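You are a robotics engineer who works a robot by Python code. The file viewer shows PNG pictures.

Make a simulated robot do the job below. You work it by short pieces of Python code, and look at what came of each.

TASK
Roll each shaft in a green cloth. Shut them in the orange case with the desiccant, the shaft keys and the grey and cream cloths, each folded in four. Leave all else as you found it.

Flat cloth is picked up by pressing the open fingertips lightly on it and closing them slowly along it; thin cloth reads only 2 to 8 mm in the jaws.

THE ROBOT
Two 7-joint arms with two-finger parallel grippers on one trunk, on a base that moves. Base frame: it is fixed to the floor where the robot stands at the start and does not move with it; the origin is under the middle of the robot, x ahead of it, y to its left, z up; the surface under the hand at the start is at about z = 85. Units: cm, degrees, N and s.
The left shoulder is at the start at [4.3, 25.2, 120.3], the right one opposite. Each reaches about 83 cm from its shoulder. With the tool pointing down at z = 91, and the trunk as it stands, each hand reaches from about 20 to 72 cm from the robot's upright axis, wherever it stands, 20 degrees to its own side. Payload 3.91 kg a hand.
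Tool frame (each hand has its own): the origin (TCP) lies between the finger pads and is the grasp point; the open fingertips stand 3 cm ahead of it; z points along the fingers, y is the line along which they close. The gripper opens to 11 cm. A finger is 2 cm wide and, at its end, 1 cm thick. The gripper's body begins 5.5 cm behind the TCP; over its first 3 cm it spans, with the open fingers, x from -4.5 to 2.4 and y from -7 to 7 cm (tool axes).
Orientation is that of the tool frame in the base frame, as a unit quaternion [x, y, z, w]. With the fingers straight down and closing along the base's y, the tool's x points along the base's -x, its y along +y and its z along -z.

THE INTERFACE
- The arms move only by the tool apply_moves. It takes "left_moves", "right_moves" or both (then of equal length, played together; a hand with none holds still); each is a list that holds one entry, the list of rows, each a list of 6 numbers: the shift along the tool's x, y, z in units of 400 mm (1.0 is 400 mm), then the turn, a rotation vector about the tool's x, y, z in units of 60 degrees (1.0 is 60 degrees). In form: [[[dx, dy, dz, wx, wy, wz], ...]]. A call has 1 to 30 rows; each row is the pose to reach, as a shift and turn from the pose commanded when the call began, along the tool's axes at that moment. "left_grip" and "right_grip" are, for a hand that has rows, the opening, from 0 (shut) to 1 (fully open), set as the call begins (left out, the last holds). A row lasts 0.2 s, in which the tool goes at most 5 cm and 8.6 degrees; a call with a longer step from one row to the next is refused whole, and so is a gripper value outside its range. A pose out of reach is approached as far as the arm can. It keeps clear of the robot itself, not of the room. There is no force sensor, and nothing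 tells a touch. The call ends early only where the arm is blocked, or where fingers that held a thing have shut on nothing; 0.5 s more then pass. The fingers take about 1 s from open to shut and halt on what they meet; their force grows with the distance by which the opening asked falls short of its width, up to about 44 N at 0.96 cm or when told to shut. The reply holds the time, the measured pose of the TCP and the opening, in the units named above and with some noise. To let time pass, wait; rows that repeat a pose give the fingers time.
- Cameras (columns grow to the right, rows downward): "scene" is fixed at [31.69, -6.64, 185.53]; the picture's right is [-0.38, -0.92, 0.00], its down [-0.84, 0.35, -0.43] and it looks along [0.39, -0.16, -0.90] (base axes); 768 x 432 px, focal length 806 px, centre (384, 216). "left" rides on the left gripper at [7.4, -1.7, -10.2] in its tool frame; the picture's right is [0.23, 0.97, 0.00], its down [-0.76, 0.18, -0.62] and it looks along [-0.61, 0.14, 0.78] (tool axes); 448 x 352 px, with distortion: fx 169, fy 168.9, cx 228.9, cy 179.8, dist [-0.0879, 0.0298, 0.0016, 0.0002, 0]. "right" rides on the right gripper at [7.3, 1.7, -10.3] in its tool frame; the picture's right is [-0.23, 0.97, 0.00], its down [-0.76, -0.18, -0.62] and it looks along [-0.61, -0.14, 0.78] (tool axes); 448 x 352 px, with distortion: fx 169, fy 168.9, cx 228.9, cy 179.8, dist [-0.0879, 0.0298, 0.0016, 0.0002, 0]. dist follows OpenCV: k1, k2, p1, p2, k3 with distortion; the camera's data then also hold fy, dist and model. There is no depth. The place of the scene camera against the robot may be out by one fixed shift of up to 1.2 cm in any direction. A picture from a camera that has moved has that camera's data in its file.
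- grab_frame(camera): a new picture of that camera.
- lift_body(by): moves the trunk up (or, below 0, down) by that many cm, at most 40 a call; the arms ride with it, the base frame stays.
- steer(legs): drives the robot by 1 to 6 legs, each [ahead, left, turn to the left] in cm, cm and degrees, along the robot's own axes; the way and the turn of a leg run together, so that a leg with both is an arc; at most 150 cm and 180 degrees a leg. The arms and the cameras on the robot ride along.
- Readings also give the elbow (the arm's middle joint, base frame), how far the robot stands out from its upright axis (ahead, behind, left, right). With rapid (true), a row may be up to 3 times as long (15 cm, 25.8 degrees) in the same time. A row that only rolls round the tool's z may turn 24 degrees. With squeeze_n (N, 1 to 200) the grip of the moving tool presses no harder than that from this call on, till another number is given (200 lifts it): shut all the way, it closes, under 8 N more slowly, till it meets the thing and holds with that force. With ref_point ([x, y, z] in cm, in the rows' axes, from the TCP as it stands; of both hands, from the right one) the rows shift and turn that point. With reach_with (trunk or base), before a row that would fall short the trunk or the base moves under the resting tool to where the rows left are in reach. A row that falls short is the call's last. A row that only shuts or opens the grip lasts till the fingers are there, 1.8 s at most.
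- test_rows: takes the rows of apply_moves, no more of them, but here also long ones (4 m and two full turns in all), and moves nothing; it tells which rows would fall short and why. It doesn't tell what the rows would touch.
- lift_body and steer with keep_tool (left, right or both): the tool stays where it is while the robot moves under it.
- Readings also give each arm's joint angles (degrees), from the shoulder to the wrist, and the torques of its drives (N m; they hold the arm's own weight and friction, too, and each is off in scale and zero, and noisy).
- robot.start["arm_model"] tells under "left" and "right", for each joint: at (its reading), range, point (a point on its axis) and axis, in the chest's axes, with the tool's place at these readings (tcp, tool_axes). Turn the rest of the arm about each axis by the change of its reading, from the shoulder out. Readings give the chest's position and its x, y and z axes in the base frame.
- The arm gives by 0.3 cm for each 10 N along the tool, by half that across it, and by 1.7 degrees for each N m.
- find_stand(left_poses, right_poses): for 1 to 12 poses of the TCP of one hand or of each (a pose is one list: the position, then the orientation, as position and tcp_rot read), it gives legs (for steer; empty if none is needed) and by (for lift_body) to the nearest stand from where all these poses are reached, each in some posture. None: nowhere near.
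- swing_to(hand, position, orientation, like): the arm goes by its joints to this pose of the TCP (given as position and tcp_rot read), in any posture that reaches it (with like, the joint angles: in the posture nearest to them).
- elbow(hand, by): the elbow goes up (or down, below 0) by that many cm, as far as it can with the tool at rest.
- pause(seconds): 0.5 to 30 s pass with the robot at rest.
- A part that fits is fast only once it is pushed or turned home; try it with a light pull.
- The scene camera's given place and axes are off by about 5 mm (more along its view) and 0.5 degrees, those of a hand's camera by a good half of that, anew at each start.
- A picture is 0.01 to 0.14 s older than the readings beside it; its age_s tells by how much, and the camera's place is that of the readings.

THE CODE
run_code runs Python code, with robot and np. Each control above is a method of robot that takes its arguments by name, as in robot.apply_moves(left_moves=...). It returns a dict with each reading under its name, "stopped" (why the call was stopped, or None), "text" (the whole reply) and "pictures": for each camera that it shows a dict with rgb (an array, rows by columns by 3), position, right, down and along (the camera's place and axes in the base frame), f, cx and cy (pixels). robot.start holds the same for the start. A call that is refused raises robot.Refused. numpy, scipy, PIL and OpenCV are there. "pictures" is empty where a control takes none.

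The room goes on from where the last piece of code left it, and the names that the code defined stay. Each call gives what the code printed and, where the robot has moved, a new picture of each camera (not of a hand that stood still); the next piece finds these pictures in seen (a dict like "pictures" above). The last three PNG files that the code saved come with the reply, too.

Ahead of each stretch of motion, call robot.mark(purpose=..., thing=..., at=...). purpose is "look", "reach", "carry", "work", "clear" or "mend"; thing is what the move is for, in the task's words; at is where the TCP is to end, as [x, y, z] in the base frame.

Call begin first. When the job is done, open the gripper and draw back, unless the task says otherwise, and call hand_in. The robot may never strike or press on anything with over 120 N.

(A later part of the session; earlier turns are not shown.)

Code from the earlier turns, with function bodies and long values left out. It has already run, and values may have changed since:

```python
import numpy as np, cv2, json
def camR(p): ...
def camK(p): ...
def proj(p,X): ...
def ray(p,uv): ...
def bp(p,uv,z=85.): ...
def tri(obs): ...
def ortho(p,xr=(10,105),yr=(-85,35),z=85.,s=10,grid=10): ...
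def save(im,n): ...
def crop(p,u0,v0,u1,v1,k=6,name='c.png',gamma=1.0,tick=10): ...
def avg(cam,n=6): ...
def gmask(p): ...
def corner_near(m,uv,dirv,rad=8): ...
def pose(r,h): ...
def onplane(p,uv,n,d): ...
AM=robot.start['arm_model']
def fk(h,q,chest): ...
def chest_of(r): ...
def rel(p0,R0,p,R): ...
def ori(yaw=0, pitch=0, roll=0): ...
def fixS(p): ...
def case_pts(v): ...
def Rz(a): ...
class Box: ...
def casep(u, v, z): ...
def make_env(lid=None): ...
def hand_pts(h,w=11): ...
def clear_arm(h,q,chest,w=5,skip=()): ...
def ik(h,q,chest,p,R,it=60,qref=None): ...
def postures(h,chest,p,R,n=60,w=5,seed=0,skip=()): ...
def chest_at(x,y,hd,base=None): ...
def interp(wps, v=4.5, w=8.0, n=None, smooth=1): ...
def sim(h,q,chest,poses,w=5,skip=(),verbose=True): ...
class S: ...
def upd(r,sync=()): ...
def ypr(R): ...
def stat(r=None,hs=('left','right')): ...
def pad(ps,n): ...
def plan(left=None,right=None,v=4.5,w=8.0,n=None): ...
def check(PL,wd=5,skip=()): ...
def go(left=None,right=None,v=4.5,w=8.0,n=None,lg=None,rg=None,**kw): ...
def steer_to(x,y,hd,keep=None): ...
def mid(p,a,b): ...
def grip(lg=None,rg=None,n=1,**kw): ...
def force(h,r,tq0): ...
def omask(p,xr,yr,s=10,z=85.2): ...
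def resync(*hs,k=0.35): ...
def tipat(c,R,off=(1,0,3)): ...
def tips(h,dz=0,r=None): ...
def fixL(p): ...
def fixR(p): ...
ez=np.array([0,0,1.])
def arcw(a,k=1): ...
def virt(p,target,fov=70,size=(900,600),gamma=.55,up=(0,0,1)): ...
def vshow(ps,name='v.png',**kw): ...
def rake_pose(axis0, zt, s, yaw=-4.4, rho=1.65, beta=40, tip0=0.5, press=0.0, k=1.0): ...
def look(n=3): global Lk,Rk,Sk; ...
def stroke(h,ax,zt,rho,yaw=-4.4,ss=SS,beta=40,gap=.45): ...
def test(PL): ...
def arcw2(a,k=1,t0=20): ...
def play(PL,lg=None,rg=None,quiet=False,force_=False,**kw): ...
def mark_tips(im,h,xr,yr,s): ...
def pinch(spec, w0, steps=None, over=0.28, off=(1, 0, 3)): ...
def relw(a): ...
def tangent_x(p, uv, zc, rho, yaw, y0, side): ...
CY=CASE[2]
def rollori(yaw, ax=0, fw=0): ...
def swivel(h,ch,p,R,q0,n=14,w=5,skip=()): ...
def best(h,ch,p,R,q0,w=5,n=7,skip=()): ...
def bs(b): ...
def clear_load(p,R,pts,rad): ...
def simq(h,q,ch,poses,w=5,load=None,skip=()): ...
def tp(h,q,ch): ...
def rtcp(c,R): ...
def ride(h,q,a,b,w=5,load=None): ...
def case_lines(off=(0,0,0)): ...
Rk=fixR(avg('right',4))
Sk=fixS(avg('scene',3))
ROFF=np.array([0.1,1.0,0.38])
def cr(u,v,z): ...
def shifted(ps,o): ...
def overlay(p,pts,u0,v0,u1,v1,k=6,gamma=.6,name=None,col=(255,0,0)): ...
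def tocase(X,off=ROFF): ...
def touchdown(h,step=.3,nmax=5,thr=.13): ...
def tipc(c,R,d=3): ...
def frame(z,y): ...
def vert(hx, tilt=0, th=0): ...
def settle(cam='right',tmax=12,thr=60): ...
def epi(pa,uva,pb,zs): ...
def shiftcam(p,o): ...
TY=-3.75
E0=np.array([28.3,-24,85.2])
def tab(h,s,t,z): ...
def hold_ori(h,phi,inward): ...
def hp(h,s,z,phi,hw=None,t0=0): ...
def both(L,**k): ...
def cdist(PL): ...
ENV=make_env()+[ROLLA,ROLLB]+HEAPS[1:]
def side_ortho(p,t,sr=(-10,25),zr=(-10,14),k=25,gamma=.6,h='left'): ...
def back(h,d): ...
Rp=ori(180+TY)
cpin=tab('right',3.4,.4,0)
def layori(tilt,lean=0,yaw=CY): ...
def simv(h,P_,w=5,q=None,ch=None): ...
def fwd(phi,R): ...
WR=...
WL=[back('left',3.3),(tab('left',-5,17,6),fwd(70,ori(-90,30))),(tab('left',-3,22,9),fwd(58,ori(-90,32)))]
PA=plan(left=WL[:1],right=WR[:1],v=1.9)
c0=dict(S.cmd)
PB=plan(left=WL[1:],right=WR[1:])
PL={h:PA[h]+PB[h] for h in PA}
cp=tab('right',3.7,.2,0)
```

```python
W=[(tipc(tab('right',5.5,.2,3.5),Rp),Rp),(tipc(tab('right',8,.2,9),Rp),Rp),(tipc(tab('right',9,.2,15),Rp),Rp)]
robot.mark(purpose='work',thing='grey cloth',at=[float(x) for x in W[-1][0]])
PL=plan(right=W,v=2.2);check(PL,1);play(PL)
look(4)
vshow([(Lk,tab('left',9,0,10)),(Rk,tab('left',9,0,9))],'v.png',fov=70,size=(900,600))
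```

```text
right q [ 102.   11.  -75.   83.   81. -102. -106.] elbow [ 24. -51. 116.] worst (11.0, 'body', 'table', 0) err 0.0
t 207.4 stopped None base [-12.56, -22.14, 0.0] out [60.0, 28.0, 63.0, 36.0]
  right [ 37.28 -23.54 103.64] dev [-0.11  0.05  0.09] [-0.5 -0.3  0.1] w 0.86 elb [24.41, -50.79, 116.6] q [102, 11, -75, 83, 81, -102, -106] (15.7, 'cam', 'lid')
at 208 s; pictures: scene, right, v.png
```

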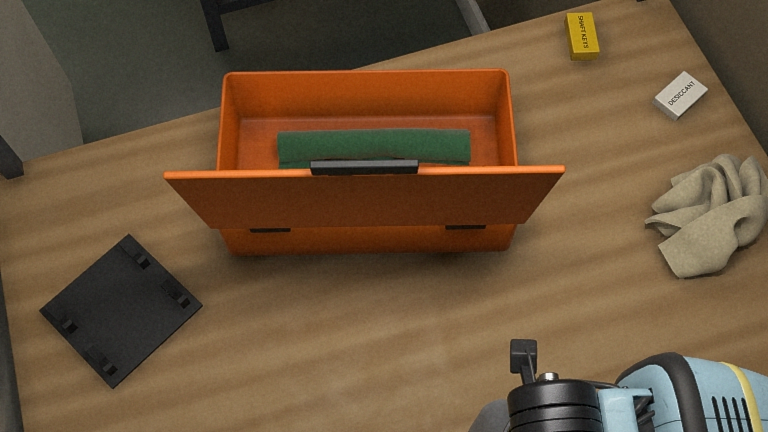

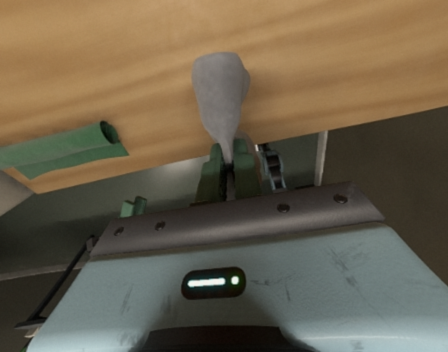

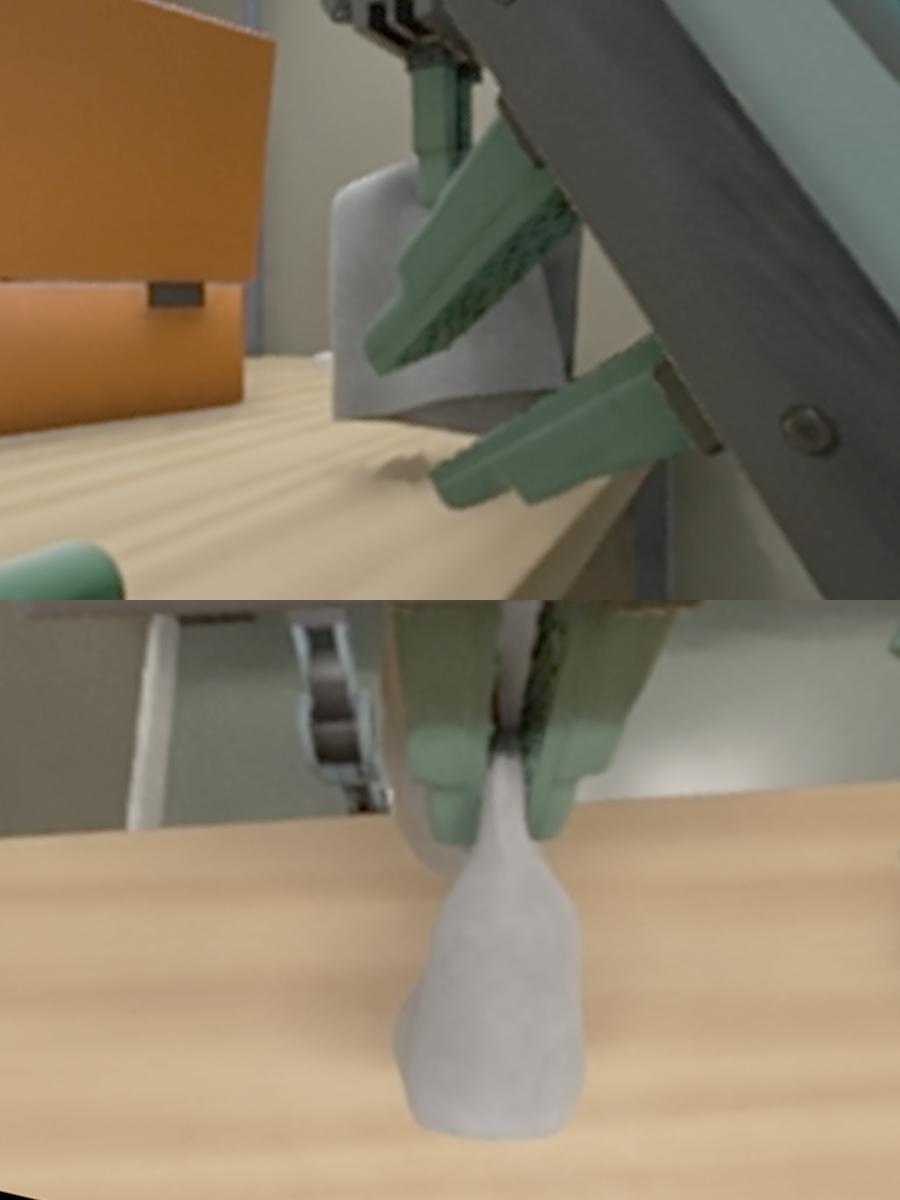

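```python
look(8)
save(side_ortho(Lk,1.0,sr=(-4,22),zr=(-2,22),k=32,gamma=.55),'a.png')
print(Rz(-TY).apply(np.array(Lk['position'])-E0))
print(robot.start.keys()); print(robot.start['text'][:1500])
```

```text
[-7.63 33.84 10.26]
dict_keys(['stopped', 'text', 'time', 'left_position', 'left_tcp_rot', 'left_grip_width', 'left_joint angles', 'left_joint torques', 'left_elbow', 'right_position', 'right_tcp_rot', 'right_grip_width', 'right_joint angles', 'right_joint torques', 'right_elbow', 'trunk travel left (down, up)', 'robot x, y, heading', 'stands out', 'chest position', 'chest axes', 'pictures', 'arm_model'])
time: 0.0
left_position: [59.33, 6.36, 100.23]
left_tcp_rot: [0.003, 1.0, -0.003, 0.0]
left_grip_width: 11.01
left_joint angles: [83.8, -1.6, -37.4, 61.3, 36.9, -115.3, 37.0]
left_joint torques: [21.0, -2.19, 3.08, 4.37, 0.06, -0.08, 0.16]
left_elbow: [35.3, 22.41, 108.19]
right_position: [28.66, -22.73, 123.6]
right_tcp_rot: [0.0, 1.0, -0.004, -0.001]
right_grip_width: 11.01
right_joint angles: [6.6, 132.7, 48.8, 128.7, -39.9, 84.6, -120.4]
right_joint torques: [8.19, 4.03, 3.83, -5.2, -0.06, 0.02, 0.02]
right_elbow: [11.5, -48.09, 143.49]
trunk travel left (down, up): [-45.9, 5.5]
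robot x, y, heading: [0.07, 0.03, -0.3]
stands out: [65.0, 28.0, 32.0, 56.0]
chest position: [2.41, -0.0, 120.91]
chest axes: [[0.9446, 0.0, -0.3283], [0.0, 1.0, 0.0], [0.3283, 0.0, 0.9446]]
at 209 s; pictures: a.png
```

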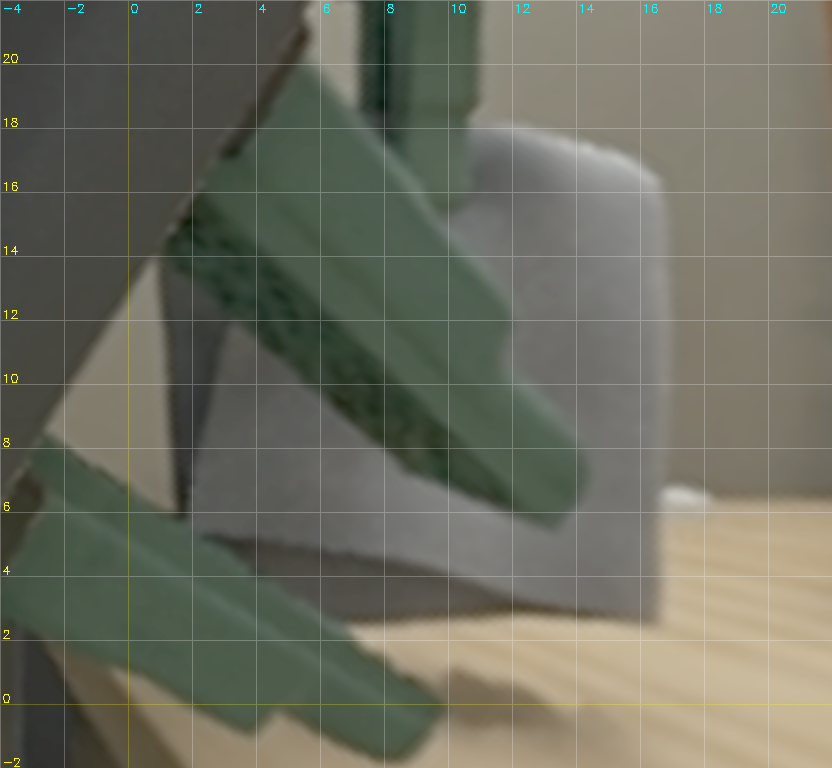

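```python
def elb(h,q,ch,by):
    q=np.array(q,float);p,R=tp(h,q,ch);z0=fk(h,q,ch)[2][3][2]
    for k in range(200):
        t,Rt,pts,axs=fk(h,q,ch);J=np.r_[np.cross(axs,t-pts).T/30,axs.T];n=np.linalg.svd(J)[2][-1]
        dz=fk(h,q+n*.1,ch)[2][3][2]-pts[3][2];rem=z0+by-pts[3][2]
        if abs(rem)<.3 or abs(dz)<1e-4: break
        q=ik(h,q+n*np.sign(dz*rem)*1.2,ch,p,R,5)[0]
    return q
def clothpts(p,R):  # hanging folded cloth, world points
    tip=p+R.apply([0,0,3]);x=R.apply([1,0,0]);x[2]=0;x/=np.linalg.norm(x)
    return np.array([tip+x*a-ez*b for a in(-8.3,-4,0,4,7) for b in(-2,4,8,12.5)])
def clear_cloth(p,R,skip=('table',)):
    P=clothpts(p,R);return min((round(float(B.d(P).min()),1),B.name) for B in ENV if B.name not in skip)
def lay(u,v,z,tl,ln=0,yaw=CY): R=layori(tl,ln,yaw);return (tipc(cr(u,v,z),R),R)
def relpose(pR,a,b):  # pose that rides from stand a to pR at stand b
    p,R=pR;d=Rz(-b[2]).apply(p-np.r_[b[:2],0]);return (np.r_[a[:2],0]+Rz(a[2]).apply(d),Rz(a[2]-b[2])*R)
def path(W,start,v=4.5,w=8): return interp([start]+W,v,w)
def route(LS2,vf,tl,eb,q=None,a=None,st=None,vb=False,v0=-24,tl0=18):
    a=a or S.r['robot x, y, heading'];ch=chest_at(*a);ch2=chest_at(*LS2);q=S.r['right_joint angles'] if q is None else q;st=st or S.cmd['right']
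    car=lay(-1.2,v0,25.6,tl0);c0=relpose(car,a,LS2)
    P1=path([c0],st);q=sim('right',q,ch,P1,1)
    if eb: q=elb('right',q,ch,eb)
    print('   q',q.round(),fk('right',q,ch)[2][3].round(),c0[0].round(1))
    ride('right',q,a,LS2,1);print('   cloth',min(clear_cloth(*tp('right',q,chest_at(*(np.array(a)+(np.array(LS2)-a)*u)))) for u in np.linspace(0,1,15)))
    W=[lay(-1.2,-13,25.6,tl0+3),lay(-1.3,vf+7,21,tl-4),lay(-1.6,vf+12.5,15,tl-2),lay(-2,vf+9,10,tl),lay(-2.3,vf+3,5,tl),lay(-2.4,vf,2.4,tl)]
    P2=path(W,car,3.5)
    (simv('right',P2,1,q,ch2) if vb else sim('right',q,ch2,P2,1))
for LS2 in[(15.5,-34,18),(17,-31,12),(17,-34,12)]:
  for eb in(0,8):
    print(LS2,eb);route(LS2,-2,32,eb)
```

```text
(15.5, -34, 18) 0
right q [ 98.  59. -55. 105.  93. -98. -95.] elbow [ 11. -75. 118.] worst (-2.1, 'upper', 'wall', 6) err 0.0
   q [ 98.  59. -55. 105.  93. -98. -95.] [ 11. -75. 118.] [ 36.4 -52.9 113.9]
   ride right (-2.3, 'upper', 'wall') [ 71.5 -48.1 113.9] [ 54. -77. 118.]
   cloth (4.2, 'lid')
right q [ 80.  32. -66.  80.  69. -61. -99.] elbow [ 57. -63. 107.] worst (-1.0, 'fore', 'lid', 10) err 0.0
(15.5, -34, 18) 8
right q [ 98.  59. -55. 105.  93. -98. -95.] elbow [ 11. -75. 118.] worst (-2.1, 'upper', 'wall', 6) err 0.0
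   q [130.  63. -96. 105. 105. -82. -98.] [  8. -76. 126.] [ 36.4 -52.9 113.9]
   ride right (-3.8, 'upper', 'wall') [ 71.5 -48.1 113.9] [ 52. -78. 126.]
   cloth (4.2, 'lid')
right q [ 102.   33. -103.   80.   89.  -41.  -94.] elbow [ 60. -63. 116.] worst (-0.7, 'upper', 'wall', 0) err 0.0
(17, -31, 12) 0
right q [ 99.  55. -56. 103.  93. -99. -99.] elbow [ 13. -73. 118.] worst (-0.4, 'upper', 'wall', 6) err 0.0
   q [ 99.  55. -56. 103.  93. -99. -99.] [ 13. -73. 118.] [ 37.2 -50.2 113.9]
   ride right (-0.6, 'upper', 'wall') [ 71.5 -48.1 113.9] [ 53. -76. 118.]
   cloth (4.2, 'lid')
right q [  80.   28.  -68.   80.   70.  -61. -102.] elbow [ 56. -62. 106.] worst (-1.7, 'fore', 'lid', 10) err 0.0
(17, -31, 12) 8
right q [ 99.  55. -56. 103.  93. -99. -99.] elbow [ 13. -73. 118.] worst (-0.4, 'upper', 'wall', 6) err 0.0
   q [ 127.   59.  -92.  103.  105.  -82. -102.] [ 11. -74. 126.] [ 37.2 -50.2 113.9]
   ride right (-2.2, 'upper', 'wall') [ 71.5 -48.1 113.9] [ 50. -77. 126.]
   cloth (4.2, 'lid')
right q [ 100.   30. -100.   80.   89.  -43.  -98.] elbow [ 59. -62. 115.] worst (-0.2, 'fore', 'lid', 10) err 0.0
(17, -34, 12) 0
right q [100.  51. -57. 103.  92. -99. -96.] elbow [ 15. -71. 118.] worst (1.4, 'upper', 'wall', 5) err 0.0
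   q [100.  51. -57. 103.  92. -99. -96.] [ 15. -71. 118.] [ 37.8 -47.3 113.9]
   ride right (-1.1, 'upper', 'wall') [ 71.5 -48.1 113.9] [ 54. -77. 118.]
   cloth (4.2, 'lid')
right q [  81.   24.  -69.   76.   69.  -61. -100.] elbow [ 57. -62. 107.] worst (-2.4, 'fore', 'lid', 10) err 0.0
(17, -34, 12) 8
right q [100.  51. -57. 103.  92. -99. -96.] elbow [ 15. -71. 118.] worst (1.4, 'upper', 'wall', 5) err 0.0
   q [125.  55. -90. 103. 104. -82. -98.] [ 12. -73. 126.] [ 37.8 -47.3 113.9]
   ride right (-3.2, 'upper', 'wall') [ 71.5 -48.1 113.9] [ 52. -78. 126.]
   cloth (4.2, 'lid')
right q [ 99.  25. -98.  76.  87. -44. -96.] elbow [ 59. -63. 114.] worst (-1.2, 'fore', 'lid', 10) err 0.0
at 209 s; pictures: none, as the robot has not moved
```

```python
for LS2 in[(15.5,-34,18),(17,-31,12),(17,-29,12)]:
  for tl0,eb in((5,16),(5,22),(15,22),(5,-5)):
    print('==',LS2,tl0,eb);route(LS2,-2,32,eb,tl0=tl0,v0=-23.5)
```

```text
== (15.5, -34, 18) 5 16
right q [ 105.   51.  -62.   98.   91. -110.  -94.] elbow [ 15. -71. 120.] worst (1.3, 'upper', 'wall', 6) err 0.0
   q [ 153.   48. -130.   98.  118.  -78. -102.] [ 10. -70. 136.] [ 37.1 -52.  114.1]
   ride right (1.8, 'upper', 'wall') [ 72.  -47.1 114.1] [ 52. -73. 136.]
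   cloth (3.8, 'lid')
right q [ 117.   27. -129.   80.  111.  -25.  -99.] elbow [ 61. -60. 123.] worst (1.2, 'fore', 'lid', 10) err 0.0
== (15.5, -34, 18) 5 22
right q [ 105.   51.  -62.   98.   91. -110.  -94.] elbow [ 15. -71. 120.] worst (1.3, 'upper', 'wall', 6) err 0.0
   q [ 163.   39. -147.   98.  130.  -68. -109.] [  9. -67. 140.] [ 37.1 -52.  114.1]
   ride right (4.0, 'body', 'lid') [ 71.9 -47.1 114.1] [ 50. -70. 140.]
   cloth (3.7, 'lid')
right q [ 123.   22. -141.   80.  129.  -18. -109.] elbow [ 60. -57. 126.] worst (1.5, 'fore', 'lid', 10) err 0.0
== (15.5, -34, 18) 15 22
right q [ 100.   57.  -57.  103.   92. -101.  -95.] elbow [ 12. -74. 119.] worst (-1.1, 'upper', 'wall', 6) err 0.0
   q [ 166.   47. -148.  103.  128.  -60. -110.] [  7. -70. 139.] [ 36.8 -52.4 114. ]
   ride right (1.0, 'upper', 'wall') [ 71.8 -47.5 114. ] [ 49. -74. 139.]
   cloth (3.8, 'lid')
right q [ 123.   22. -141.   80.  130.  -18. -110.] elbow [ 60. -57. 126.] worst (1.5, 'fore', 'lid', 10) err 0.0
== (15.5, -34, 18) 5 -5
right q [ 105.   51.  -62.   98.   91. -110.  -94.] elbow [ 15. -71. 120.] worst (1.3, 'upper', 'wall', 6) err 0.0
   q [  98.   48.  -51.   98.   86. -116.  -94.] [ 16. -70. 117.] [ 37.1 -52.  114.1]
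   ride right (2.4, 'upper', 'wall') [ 72.  -47.1 114.1] [ 57. -71. 117.]
   cloth (3.8, 'lid')
right q [  74.   29.  -57.   80.   64.  -66. -101.] elbow [ 56. -62. 104.] worst (-1.6, 'fore', 'lid', 10) err 0.0
== (17, -31, 12) 5 16
right q [ 105.   47.  -62.   97.   91. -110.  -97.] elbow [ 16. -70. 120.] worst (3.1, 'upper', 'wall', 6) err 0.0
   q [ 151.   44. -127.   97.  119.  -77. -106.] [ 12. -69. 136.] [ 37.9 -49.3 114.1]
   ride right (3.3, 'body', 'lid') [ 72.  -47.1 114.1] [ 51. -71. 136.]
   cloth (3.8, 'lid')
right q [ 116.   24. -127.   80.  112.  -27. -103.] elbow [ 60. -59. 122.] worst (0.7, 'fore', 'lid', 10) err 0.0
== (17, -31, 12) 5 22
right q [ 105.   47.  -62.   97.   91. -110.  -97.] elbow [ 16. -70. 120.] worst (3.1, 'upper', 'wall', 6) err 0.0
   q [ 162.   34. -148.   97.  134.  -66. -115.] [ 11. -65. 142.] [ 37.9 -49.3 114.1]
   ride right (3.3, 'body', 'lid') [ 72.  -47.1 114.1] [ 49. -68. 142.]
   cloth (3.8, 'lid')
right q [ 123.   18. -140.   80.  135.  -19. -116.] elbow [ 59. -56. 126.] worst (1.3, 'fore', 'lid', 10) err 0.0
== (17, -31, 12) 15 22
right q [ 101.   52.  -57.  101.   92. -102.  -98.] elbow [ 14. -72. 119.] worst (0.7, 'upper', 'wall', 6) err 0.0
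   q [ 164.   42. -147.  101.  133.  -59. -116.] [  9. -68. 140.] [ 37.6 -49.7 114. ]
   ride right (3.2, 'upper', 'wall') [ 71.8 -47.5 114. ] [ 47. -72. 140.]
   cloth (3.7, 'lid')
right q [ 123.   18. -140.   80.  134.  -19. -116.] elbow [ 59. -56. 125.] worst (1.2, 'fore', 'lid', 10) err 0.0
== (17, -31, 12) 5 -5
right q [ 105.   47.  -62.   97.   91. -110.  -97.] elbow [ 16. -70. 120.] worst (3.1, 'upper', 'wall', 6) err 0.0
   q [  99.   44.  -52.   97.   86. -116.  -97.] [ 17. -69. 117.] [ 37.9 -49.3 114.1]
   ride right (3.3, 'body', 'lid') [ 72.  -47.1 114.1] [ 56. -70. 117.]
   cloth (3.8, 'lid')
right q [  75.   26.  -59.   80.   65.  -66. -104.] elbow [ 55. -61. 104.] worst (-2.3, 'fore', 'lid', 10) err 0.0
== (17, -29, 12) 5 16
right q [ 105.   50.  -62.   97.   91. -110.  -99.] elbow [ 15. -71. 120.] worst (1.9, 'upper', 'wall', 6) err 0.0
   q [ 152.   46. -129.   97.  119.  -78. -108.] [ 11. -70. 136.] [ 37.4 -51.2 114.1]
   ride right (2.7, 'upper', 'wall') [ 72.  -47.1 114.1] [ 50. -71. 136.]
   cloth (3.8, 'lid')
right q [ 117.   27. -128.   82.  112.  -26. -105.] elbow [ 59. -59. 122.] worst (1.2, 'fore', 'lid', 10) err 0.0
== (17, -29, 12) 5 22
right q [ 105.   50.  -62.   97.   91. -110.  -99.] elbow [ 15. -71. 120.] worst (1.9, 'upper', 'wall', 6) err 0.0
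   q [ 163.   37. -148.   97.  132.  -67. -116.] [ 10. -66. 141.] [ 37.4 -51.2 114.1]
   ride right (3.7, 'body', 'lid') [ 72.  -47.1 114.1] [ 48. -67. 141.]
   cloth (3.8, 'lid')
right q [ 123.   21. -140.   82.  133.  -19. -117.] elbow [ 59. -56. 126.] worst (1.8, 'fore', 'lid', 10) err 0.0
== (17, -29, 12) 15 22
right q [ 100.   55.  -57.  102.   93. -102. -100.] elbow [ 13. -73. 119.] worst (-0.5, 'upper', 'wall', 6) err 0.0
   q [ 165.   45. -148.  102.  131.  -60. -117.] [  8. -70. 139.] [ 37.2 -51.7 114. ]
   ride right (2.7, 'upper', 'wall') [ 71.8 -47.5 114. ] [ 47. -71. 139.]
   cloth (3.8, 'lid')
right q [ 123.   21. -140.   82.  133.  -19. -117.] elbow [ 59. -56. 126.] worst (1.8, 'fore', 'lid', 10) err 0.0
== (17, -29, 12) 5 -5
right q [ 105.   50.  -62.   97.   91. -110.  -99.] elbow [ 15. -71. 120.] worst (1.9, 'upper', 'wall', 6) err 0.0
   q [  98.   47.  -52.   97.   86. -116.  -99.] [ 16. -70. 117.] [ 37.4 -51.2 114.1]
   ride right (3.0, 'upper', 'wall') [ 72.  -47.1 114.1] [ 55. -70. 117.]
   cloth (3.8, 'lid')
right q [  74.   28.  -57.   82.   66.  -67. -105.] elbow [ 55. -61. 104.] worst (-2.2, 'fore', 'lid', 10) err 0.0
at 209 s; pictures: none, as the robot has not moved
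```

```python
def simc(h,q,ch,P_,w=1,cloth=False):
    worst=(99,);rg=np.array(AM[h]['range']);jm=99;ee=0
    for i,(p,R) in enumerate(P_):
        q,ep,er=ik(h,q,ch,p,R);ee=max(ee,ep+er/5);c=clear_arm(h,q,ch,w);jm=min(jm,(q-rg[:,0]).min(),(rg[:,1]-q).min())
        if cloth: c=min(c,(clear_cloth(p,R)[0],'cloth',clear_cloth(p,R)[1]))
        if c[0]<worst[0]: worst=c+(i,)
    return q,worst,round(jm),round(ee,1)
def layW(vf,tl,ln=0): return [lay(-1.4,vf+10.5,15.5,tl,ln),lay(-1.9,vf+8,11,tl,ln),lay(-2.3,vf+2.6,5.5,tl,ln),lay(-2.4,vf,2.4,tl,ln)]
def route(LS2,car,vf,tl,eb,ln=0,q=None,a=None,st=None,vb=True):
    a=a or S.r['robot x, y, heading'];ch=chest_at(*a);ch2=chest_at(*LS2);q=S.r['right_joint angles'] if q is None else q;st=st or S.cmd['right']
    c0=relpose(car,a,LS2);o=[]
    q,*r=simc('right',q,ch,path([c0],st,7,12),cloth=True);o.append(r)
    rr=[]
    for u in np.linspace(0,1,13):
        c_=chest_at(*(np.array(a)+(np.array(LS2)-a)*u));cc=clear_cloth(*tp('right',q,c_));rr+=[clear_arm('right',q,c_,1),(cc[0],'cloth',cc[1])]
    o.append([min(rr)])
    top=lay(-1.2,vf+3,25.2,tl-5,ln)
    q,*r=simc('right',q,ch2,path([top],car,6,12));o.append(r)
    z0=fk('right',q,ch2)[2][3][2]
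    for k in range(3):
        q=elb('right',q,ch2,eb/3);r=clear_arm('right',q,ch2,1)
        if k==0 or r[0]<re[0]: re=r
    o.append([re])
    q,*r=simc('right',q,ch2,path(layW(vf,tl,ln),top,5));o.append(r)
    if vb: print(c0[0].round(0),round(z0),o,q.round(),fk('right',q,ch2)[2][3].round())
    return o
for LS2 in[(17,-29,12),(15.5,-32,18)]:
  for car in[(5,-21,25.3,18),(8,-20,25.3,20),(6,-19,25.3,25)]:
    for eb in(0,14):
      print('==',LS2,car,eb);route(LS2,lay(*car),-4.5,32,eb)
```

```text
== (17, -29, 12) (5, -21, 25.3, 18) 0
[ 44. -53. 114.] 118 [[(2.0, 'upper', 'wall', 4), 13, np.float64(0.0)], [(2.0, 'upper', 'wall')], [(6.9, 'fore', 'lid', 3), 19, np.float64(0.0)], [(6.9, 'fore', 'lid')], [(2.1, 'fore', 'lid', 2), 34, np.float64(0.0)]] [  78.   35.  -66.   86.   72.  -61. -103.] [ 55. -64. 106.]
== (17, -29, 12) (5, -21, 25.3, 18) 14
[ 44. -53. 114.] 118 [[(2.0, 'upper', 'wall', 4), 13, np.float64(0.0)], [(2.0, 'upper', 'wall')], [(6.9, 'fore', 'lid', 3), 19, np.float64(0.0)], [(8.5, 'fore', 'lid')], [(3.5, 'body', 'cnear', 5), 23, np.float64(0.0)]] [ 115.   32. -124.   86.  105.  -28. -101.] [ 59. -62. 122.]
== (17, -29, 12) (8, -20, 25.3, 20) 0
[ 47. -54. 114.] 118 [[(3.4, 'upper', 'wall', 4), 14, np.float64(0.0)], [(2.1, 'cloth', 'cright')], [(6.9, 'fore', 'lid', 3), 20, np.float64(0.0)], [(6.9, 'fore', 'lid')], [(2.1, 'fore', 'lid', 2), 34, np.float64(0.0)]] [  78.   35.  -66.   86.   72.  -61. -103.] [ 55. -64. 106.]
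== (17, -29, 12) (8, -20, 25.3, 20) 14
[ 47. -54. 114.] 118 [[(3.4, 'upper', 'wall', 4), 14, np.float64(0.0)], [(2.1, 'cloth', 'cright')], [(6.9, 'fore', 'lid', 3), 20, np.float64(0.0)], [(8.5, 'fore', 'lid')], [(3.5, 'body', 'cnear', 5), 23, np.float64(0.0)]] [ 115.   32. -124.   86.  105.  -28. -101.] [ 59. -62. 122.]
== (17, -29, 12) (6, -19, 25.3, 25) 0
[ 45. -52. 113.] 118 [[(2.1, 'upper', 'wall', 4), 14, np.float64(0.0)], [(2.1, 'upper', 'wall')], [(6.9, 'fore', 'lid', 3), 24, np.float64(0.0)], [(6.9, 'fore', 'lid')], [(2.1, 'fore', 'lid', 2), 34, np.float64(0.0)]] [  78.   35.  -66.   86.   71.  -61. -103.] [ 55. -64. 106.]
== (17, -29, 12) (6, -19, 25.3, 25) 14
[ 45. -52. 113.] 118 [[(2.1, 'upper', 'wall', 4), 14, np.float64(0.0)], [(2.1, 'upper', 'wall')], [(6.9, 'fore', 'lid', 3), 24, np.float64(0.0)], [(8.5, 'fore', 'lid')], [(3.5, 'body', 'cnear', 5), 23, np.float64(0.0)]] [ 115.   32. -124.   86.  105.  -28. -101.] [ 59. -62. 122.]
== (15.5, -32, 18) (5, -21, 25.3, 18) 0
[ 42. -56. 114.] 118 [[(-0.1, 'upper', 'wall', 4), 13, np.float64(0.0)], [(-0.1, 'upper', 'wall')], [(6.2, 'upper', 'wall', 0), 19, np.float64(0.0)], [(7.5, 'fore', 'lid')], [(2.9, 'fore', 'lid', 2), 34, np.float64(0.0)]] [ 77.  39. -65.  87.  70. -60. -99.] [ 56. -65. 107.]
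== (15.5, -32, 18) (5, -21, 25.3, 18) 14
[ 42. -56. 114.] 118 [[(-0.1, 'upper', 'wall', 4), 13, np.float64(0.0)], [(-0.1, 'upper', 'wall')], [(6.2, 'upper', 'wall', 0), 19, np.float64(0.0)], [(9.1, 'fore', 'lid')], [(3.5, 'body', 'cnear', 5), 22, np.float64(0.0)]] [ 116.   36. -125.   87.  102.  -27.  -96.] [ 60. -62. 122.]
== (15.5, -32, 18) (8, -20, 25.3, 20) 0
[ 45. -58. 114.] 118 [[(1.0, 'upper', 'wall', 5), 13, np.float64(0.0)], [(1.0, 'upper', 'wall')], [(7.1, 'upper', 'wall', 0), 21, np.float64(0.0)], [(7.5, 'fore', 'lid')], [(2.9, 'fore', 'lid', 2), 34, np.float64(0.0)]] [ 78.  39. -66.  87.  71. -60. -99.] [ 56. -65. 107.]
== (15.5, -32, 18) (8, -20, 25.3, 20) 14
[ 45. -58. 114.] 118 [[(1.0, 'upper', 'wall', 5), 13, np.float64(0.0)], [(1.0, 'upper', 'wall')], [(7.1, 'upper', 'wall', 0), 21, np.float64(0.0)], [(9.1, 'fore', 'lid')], [(3.5, 'body', 'cnear', 5), 21, np.float64(0.0)]] [ 116.   36. -126.   87.  102.  -27.  -96.] [ 60. -62. 122.]
== (15.5, -32, 18) (6, -19, 25.3, 25) 0
[ 44. -56. 113.] 118 [[(-0.1, 'upper', 'wall', 4), 14, np.float64(0.0)], [(-0.1, 'upper', 'wall')], [(6.2, 'upper', 'wall', 0), 24, np.float64(0.0)], [(7.5, 'fore', 'lid')], [(2.9, 'fore', 'lid', 2), 34, np.float64(0.0)]] [ 77.  39. -65.  87.  70. -60. -99.] [ 56. -65. 107.]
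== (15.5, -32, 18) (6, -19, 25.3, 25) 14
[ 44. -56. 113.] 118 [[(-0.1, 'upper', 'wall', 4), 14, np.float64(0.0)], [(-0.1, 'upper', 'wall')], [(6.2, 'upper', 'wall', 0), 24, np.float64(0.0)], [(9.1, 'fore', 'lid')], [(3.5, 'body', 'cnear', 5), 22, np.float64(0.0)]] [ 116.   36. -125.   87.  102.  -27.  -96.] [ 60. -62. 122.]
at 209 s; pictures: none, as the robot has not moved
```

```python
for LS2 in[(17,-29,12),(17.5,-31,9),(17,-32,12)]:
  for car in[(8,-20,26,18),(9.5,-19.5,26,16)]:
      print('==',LS2,car);route(LS2,lay(*car),-5.5,31,0,ln=2)
  ride('left',S.r['left_joint angles'],S.r['robot x, y, heading'],LS2,2.2)
```

```text
== (17, -29, 12) (8, -20, 26, 18)
[ 47. -54. 114.] 118 [[(4.0, 'upper', 'wall', 4), 13, np.float64(0.0)], [(2.8, 'cloth', 'cright')], [(7.5, 'fore', 'lid', 3), 18, np.float64(0.0)], [(7.5, 'fore', 'lid')], [(2.8, 'fore', 'lid', 2), 32, np.float64(0.0)]] [  78.   36.  -66.   86.   74.  -63. -105.] [ 55. -64. 107.]
== (17, -29, 12) (9.5, -19.5, 26, 16)
[ 48. -54. 114.] 119 [[(5.6, 'upper', 'wall', 4), 13, np.float64(0.0)], [(2.8, 'cloth', 'cright')], [(7.5, 'fore', 'lid', 3), 17, np.float64(0.0)], [(7.5, 'fore', 'lid')], [(2.8, 'fore', 'lid', 2), 32, np.float64(0.0)]] [  78.   36.  -66.   86.   74.  -63. -105.] [ 55. -64. 107.]
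   ride left (2.1, 'finger', 'rollA') [51.5 -0.8 94.4] [ 18.  29. 114.]
== (17.5, -31, 9) (8, -20, 26, 18)
[ 48. -49. 114.] 119 [[(7.2, 'upper', 'wall', 4), 13, np.float64(0.0)], [(2.8, 'cloth', 'cright')], [(7.5, 'fore', 'lid', 3), 19, np.float64(0.0)], [(7.5, 'fore', 'lid')], [(2.4, 'fore', 'lid', 2), 33, np.float64(0.0)]] [  80.   29.  -67.   82.   73.  -63. -105.] [ 55. -64. 106.]
== (17.5, -31, 9) (9.5, -19.5, 26, 16)
[ 50. -49. 114.] 119 [[(7.8, 'cam', 'lid', 1), 13, np.float64(0.0)], [(2.8, 'cloth', 'cright')], [(7.5, 'fore', 'lid', 3), 18, np.float64(0.0)], [(7.5, 'fore', 'lid')], [(2.4, 'fore', 'lid', 2), 33, np.float64(0.0)]] [  80.   29.  -67.   82.   73.  -63. -105.] [ 55. -64. 106.]
   ride left (2.2, 'body', 'rollA') [53.5 -4.7 94.4] [ 21.  27. 114.]
== (17, -32, 12) (8, -20, 26, 18)
[ 47. -51. 114.] 119 [[(5.5, 'upper', 'wall', 4), 13, np.float64(0.0)], [(2.8, 'cloth', 'cright')], [(7.8, 'fore', 'lid', 3), 19, np.float64(0.0)], [(7.8, 'fore', 'lid')], [(3.0, 'fore', 'lid', 2), 33, np.float64(0.0)]] [  79.   32.  -67.   83.   73.  -63. -103.] [ 55. -65. 106.]
== (17, -32, 12) (9.5, -19.5, 26, 16)
[ 49. -51. 114.] 119 [[(7.1, 'upper', 'wall', 4), 13, np.float64(0.0)], [(2.8, 'cloth', 'cright')], [(7.9, 'fore', 'lid', 3), 18, np.float64(0.0)], [(7.9, 'fore', 'lid')], [(3.0, 'fore', 'lid', 2), 33, np.float64(0.0)]] [  79.   32.  -67.   83.   73.  -63. -103.] [ 55. -65. 106.]
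   ride left (2.2, 'finger', 'rollA') [51.5 -3.8 94.4] [ 18.  26. 114.]
at 209 s; pictures: none, as the robot has not moved
```

```python
LS2=(16.8,-32,12);a=S.r['robot x, y, heading']
CAR=lay(8.5,-20,26,17);c0=relpose(CAR,a,LS2)
pl,Rl=S.cmd['left']
PL=plan(right=[c0],left=[(pl+[3,0,7],Rl)],v=3.5,w=6);check(PL,2)
ql=sim('left',S.r['left_joint angles'],chest_of(S.r),PL['left'],2.2);ride('left',ql,a,LS2,2.2)
robot.mark(purpose='carry',thing='grey cloth',at=[float(x) for x in lay(-2.4,-5.5,2.4,31)[0]])
play(PL)
print(ride('right',S.r['right_joint angles'],a,LS2,1),ride('left',S.r['left_joint angles'],a,LS2,2.2))
```

```text
left q [ 90.  77. -93. 139.  19. -27. -12.] elbow [  1.  35. 117.] worst (9.0, 'finger', 'rollA', 0) err 0.0
right q [ 106.   40.  -61.   71.   86. -100. -116.] elbow [ 19. -67. 120.] worst (6.5, 'upper', 'wall', 9) err 0.0
left q [ 90.  77. -93. 139.  19. -27. -12.] elbow [  1.  35. 117.] worst (9.0, 'finger', 'rollA', 0) err 0.0
   ride left (6.4, 'fore', 'cab') [ 54.4  -3.2 101.4] [ 19.  27. 117.]
t 211.2 stopped None base [-12.56, -22.14, 0.0] out [67.0, 28.0, 64.0, 52.0]
  left [ 29.66  -1.82 101.23] dev [-0.09  0.03  0.03] [-0.1 -0.1 -0. ] w 2.18 elb [1.12, 34.8, 116.81] q [92, 77, -96, 139, 18, -27, -11] (10.9, 'finger', 'rollA')
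  right [ 47.82 -51.26 114.47] dev [-0.12  0.02  0.12] [-0.  -0.3 -0.2] w 0.83 elb [18.59, -66.81, 120.31] q [107, 40, -61, 72, 87, -99, -116] (6.3, 'upper', 'wall')
   ride right (6.2, 'upper', 'wall') [ 82.3 -47.8 114.9] [ 57. -69. 121.]
   ride left (6.4, 'fore', 'cab') [ 54.3  -3.2 101.6] [ 19.  27. 117.]
6.2 6.4
at 211 s; pictures: scene, right, left
```

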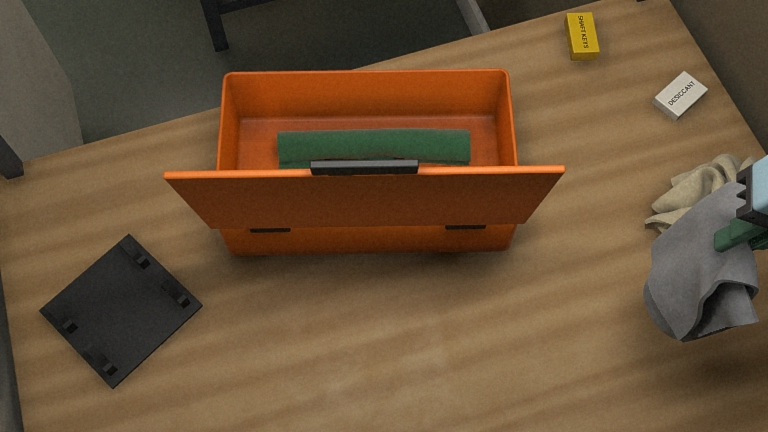

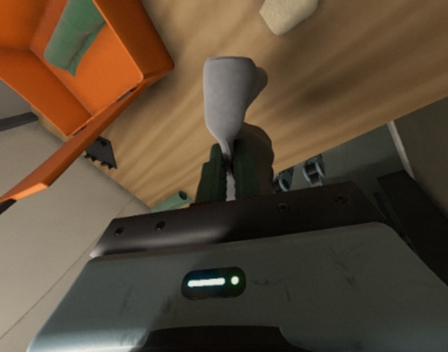

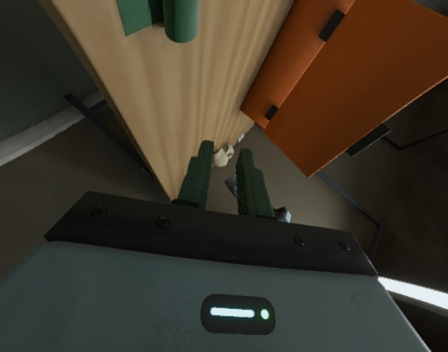

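```python
look(6)
im=Sk['rgb'][160:360,620:768];im=cv2.resize((255*(im/255.)**.6).astype(np.uint8),None,fx=5,fy=5,interpolation=cv2.INTER_CUBIC)
im2=Rk['rgb'][40:240,170:318];im2=cv2.resize((255*(im2/255.)**.6).astype(np.uint8),None,fx=5,fy=5,interpolation=cv2.INTER_CUBIC)
save(np.hstack([im,im2]),'a.png')
```

```text
at 214 s; pictures: a.png
```

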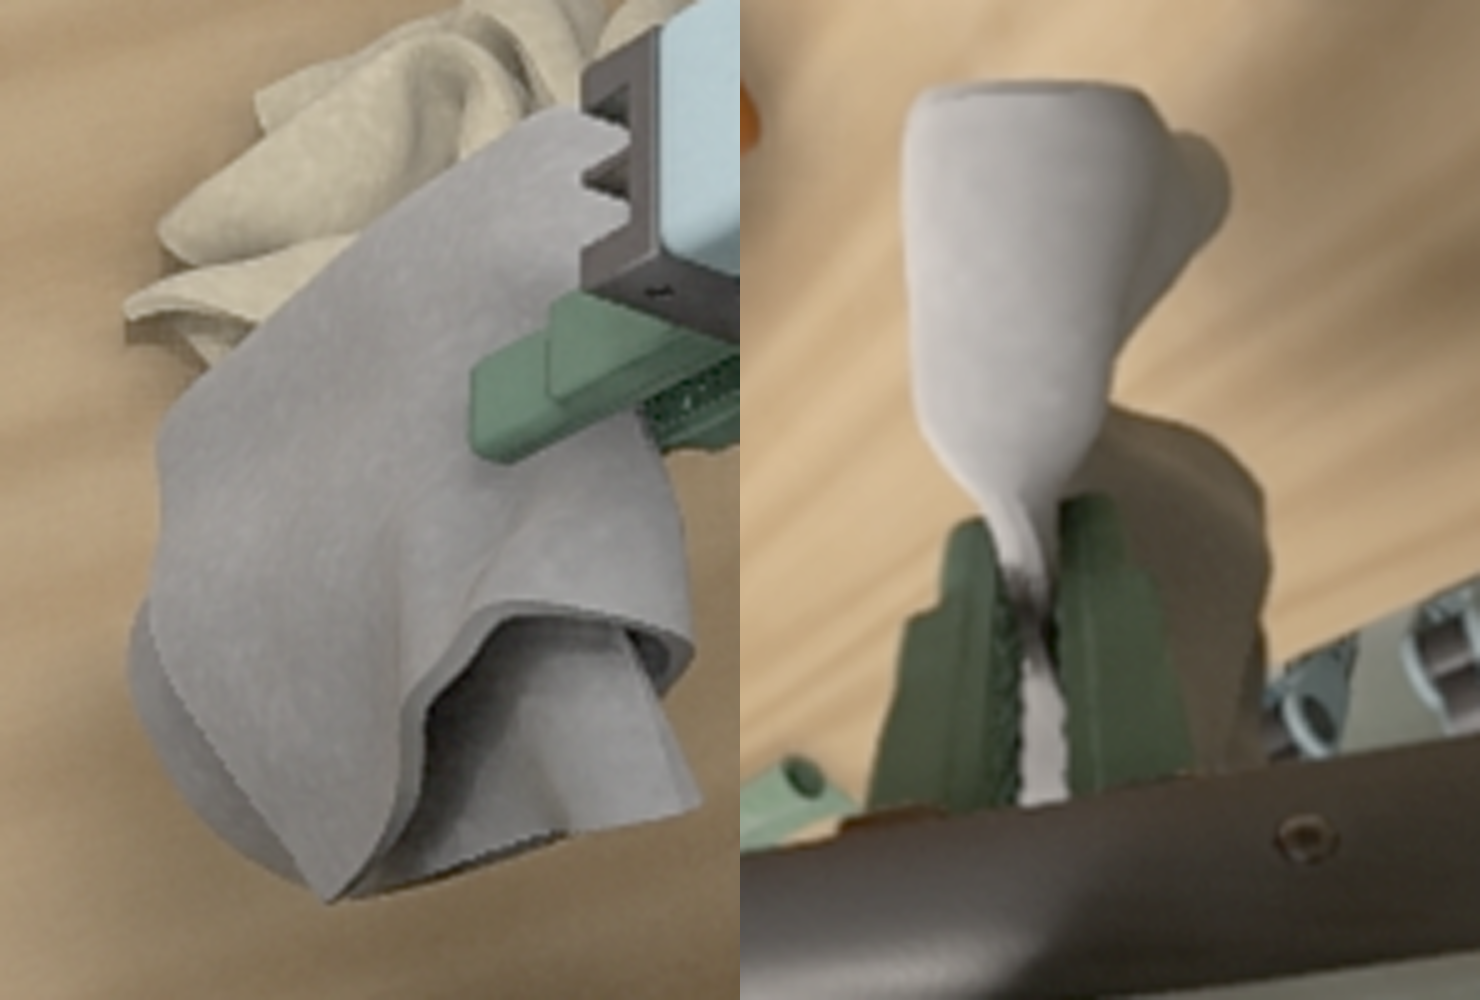

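```python
p,R=pose(S.r,'right');tip=p+R.apply([0,0,3])-ROFF
for uv,z in(((760,320),112),((760,320),110),((758,288),115),((686,340),101),((735,182),113)):
    print(uv,z,R.inv().apply(bp(Sk,uv,z)-tip).round(1))
steer_to(*LS2)
vf=-5.5;top=lay(-.8,vf+3,25.2,26,2)
PL=plan(right=[top],v=3.2,w=6);check(PL,1);print(min(clear_cloth(*x) for x in PL['right']))
play(PL)
q=S.r['right_joint angles'];simv('right',path(layW(vf,31,2),top,3.5),1)
look(4)
save(cv2.resize((255*(Rk['rgb']/255.)**.6).astype(np.uint8),None,fx=2.5,fy=2.5,interpolation=cv2.INTER_CUBIC),'a.png')
```

```text
(760, 320) 112 [[-7.4  3.  -1.8]]
(760, 320) 110 [[-6.6  4.4 -0.1]]
(758, 288) 115 [[-5.5  0.8 -4.2]]
(686, 340) 101 [[-6.8  3.1  9.7]]
(735, 182) 113 [[ 6.6  0.  -1.8]]
t 216.0 stopped None base [16.28, -32.27, 11.1] out [67.0, 28.0, 64.0, 52.0]
  left [ 54.21  -4.23 101.2 ] dev [0. 0. 0.] [0. 0. 0.] w 2.18 elb [19.12, 26.2, 116.79] q [92, 77, -96, 139, 18, -27, -11] (6.4, 'fore', 'cab')
  right [ 81.64 -49.16 114.38] dev [0. 0. 0.] [0. 0. 0.] w 0.83 elb [55.89, -70.11, 120.29] q [107, 40, -61, 72, 87, -99, -116] (5.4, 'upper', 'wall')
right q [ 106.   20.  -62.   68.   84.  -88. -102.] elbow [ 59. -59. 119.] worst (6.7, 'upper', 'wall', 0) err 0.0
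(2.1, 'lid')
t 217.9 stopped None base [16.3, -32.27, 11.1] out [68.0, 28.0, 64.0, 42.0]
  right [ 79.68 -28.69 113.48] dev [-0.04 -0.01  0.11] [ 0.2 -0.2  0.1] w 0.83 elb [58.81, -58.81, 119.11] q [105, 20, -62, 69, 83, -88, -102] (7.7, 'fore', 'lid')
0 [ 80. -27. 111.] [103, 18, -63, 67, 81, -84, -103] 0.0 (6.0, 'fore', 'lid') 57
1 [ 81. -25. 108.] [101, 16, -63, 64, 80, -80, -104] 0.0 (4.6, 'fore', 'lid') 57
2 [ 81. -23. 106.] [99, 13, -64, 61, 79, -76, -105] 0.0 (3.1, 'fore', 'lid') 58
3 [ 82. -22. 103.] [97, 12, -65, 59, 77, -73, -106] 0.0 (2.0, 'fore', 'lid') 59
4 [ 81. -23. 100.] [93, 15, -65, 64, 76, -71, -105] 0.0 (2.5, 'fore', 'lid') 57
5 [ 80. -25.  98.] [90, 19, -66, 69, 75, -69, -104] 0.0 (2.9, 'fore', 'lid') 56
6 [ 79. -27.  95.] [87, 23, -66, 74, 75, -67, -104] 0.0 (3.3, 'fore', 'lid') 55
7 [ 78. -29.  93.] [84, 26, -67, 78, 74, -66, -104] 0.0 (3.7, 'fore', 'lid') 54
8 [ 77. -31.  90.] [81, 29, -67, 80, 73, -63, -105] 0.0 (3.0, 'body', 'cright') 53
at 218 s; pictures: scene, right, left, a.png
```

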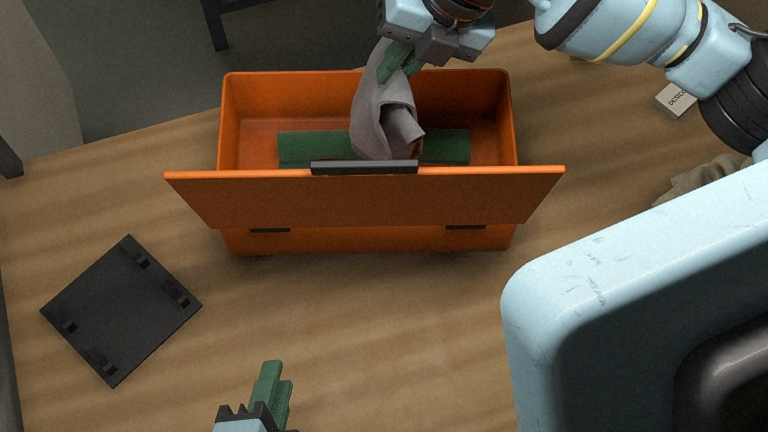

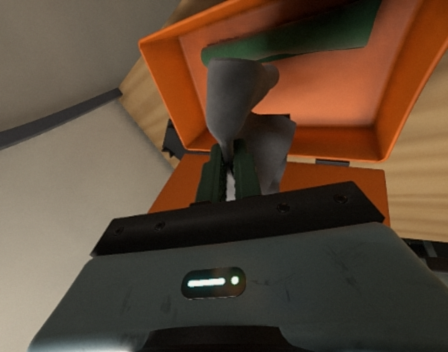

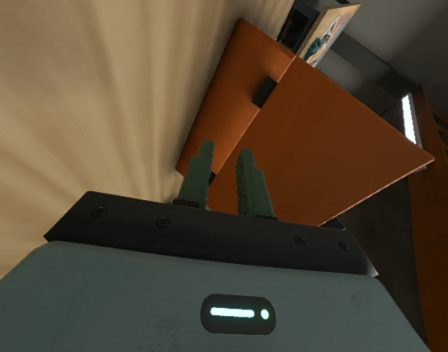

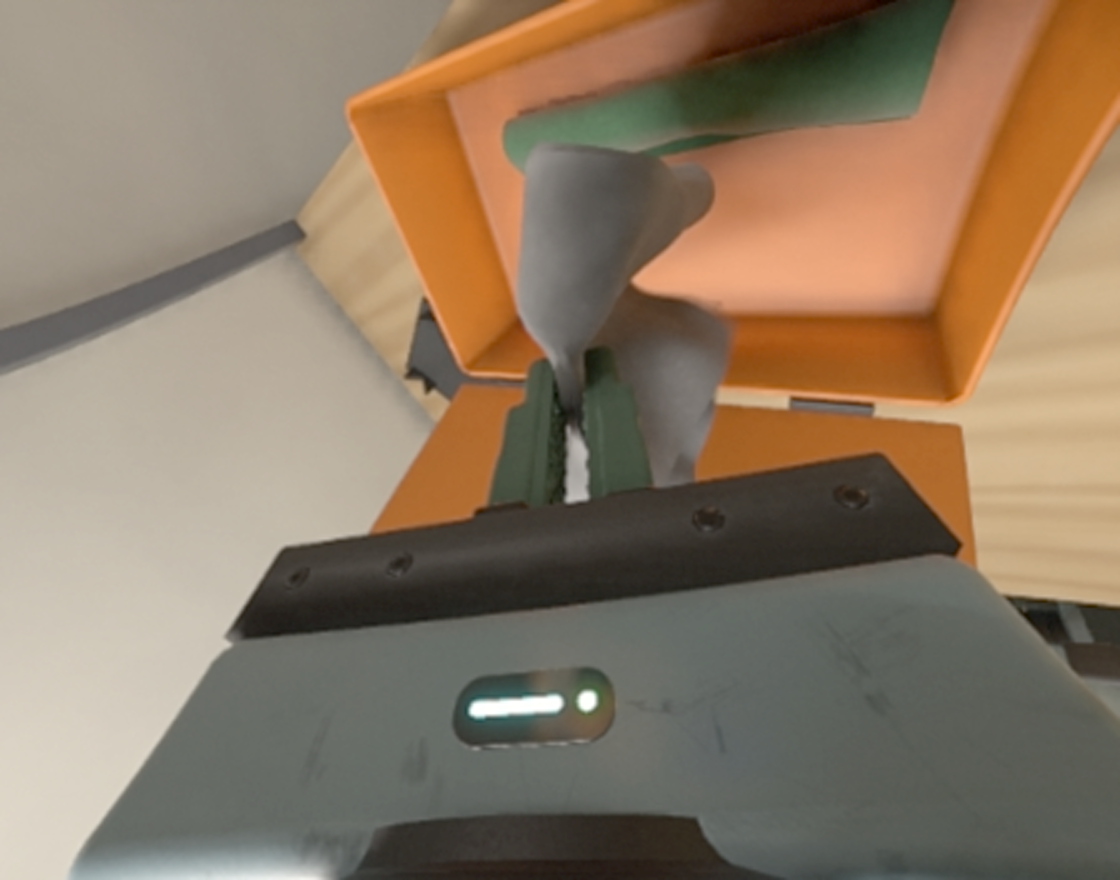

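```python
ch=chest_of(S.r);q=S.r['right_joint angles']
def layW2(v0,vf,tl=31,tlf=28,ln=3): return [lay(-1.0,v0-3,20.5,tl,ln),lay(-1.4,v0,15,tl+3,ln),lay(-1.8,v0-2,12.3,tl+3,ln),lay(-2.2,v0-7,9.8,tl+2,ln),lay(-2.5,vf+2.2,6,tl,ln),lay(-2.6,vf,2.6,tlf,ln)]
for eb in(0,6,10):
  for v0 in(6.5,8):
    q1=elb('right',q,ch,eb) if eb else q
    P_=path(layW2(v0,-6.5),S.cmd['right'],2.6);r=simc('right',q1,ch,P_);print(eb,v0,r[0].round(),r[1:],clear_arm('right',r[0],ch,3))
```

```text
0 6.5 [  82.   29.  -67.   81.   74.  -67. -104.] ((1.5, 'fore', 'lid', 5), 30, np.float64(0.0)) (2.3, 'body', 'cright')
0 8 [  82.   29.  -67.   81.   74.  -67. -104.] ((0.4, 'fore', 'lid', 5), 29, np.float64(0.0)) (2.3, 'body', 'cright')
6 6.5 [  98.   32.  -93.   81.   90.  -52. -102.] ((2.3, 'body', 'cright', 12), 36, np.float64(0.0)) (2.3, 'body', 'cright')
6 8 [  98.   32.  -93.   81.   90.  -52. -102.] ((1.6, 'fore', 'lid', 5), 31, np.float64(0.0)) (2.3, 'body', 'cright')
10 6.5 [ 109.   30. -112.   81.  103.  -41. -104.] ((2.3, 'body', 'cright', 12), 35, np.float64(0.0)) (2.3, 'body', 'cright')
10 8 [ 109.   30. -112.   81.  103.  -41. -104.] ((2.0, 'fore', 'lid', 5), 31, np.float64(0.0)) (2.3, 'body', 'cright')
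at 218 s; pictures: none, as the robot has not moved
```

```python
W=layW2(6.5,-6.5)
PL=plan(right=W[:4],v=2.3,w=6);check(PL,1);play(PL)
look(4)
def big(p,k=2.5,g=.6): return cv2.resize((255*(p['rgb']/255.)**g).astype(np.uint8),None,fx=k,fy=k,interpolation=cv2.INTER_CUBIC)
save(big(Rk),'a.png')
```

```text
right q [  88.   22.  -65.   74.   76.  -68. -104.] elbow [ 57. -60. 110.] worst (1.4, 'fore', 'lid', 5) err 0.0
t 222.9 stopped None base [16.3, -32.27, 11.2] out [68.0, 28.0, 64.0, 43.0]
  right [ 79.03 -26.57  97.88] dev [-0.05  0.05  0.09] [ 0.2 -0.2 -0. ] w 0.83 elb [56.89, -60.51, 109.7] q [88, 22, -65, 74, 76, -68, -104] (3.8, 'fore', 'lid')
at 223 s; pictures: scene, right, a.png
```

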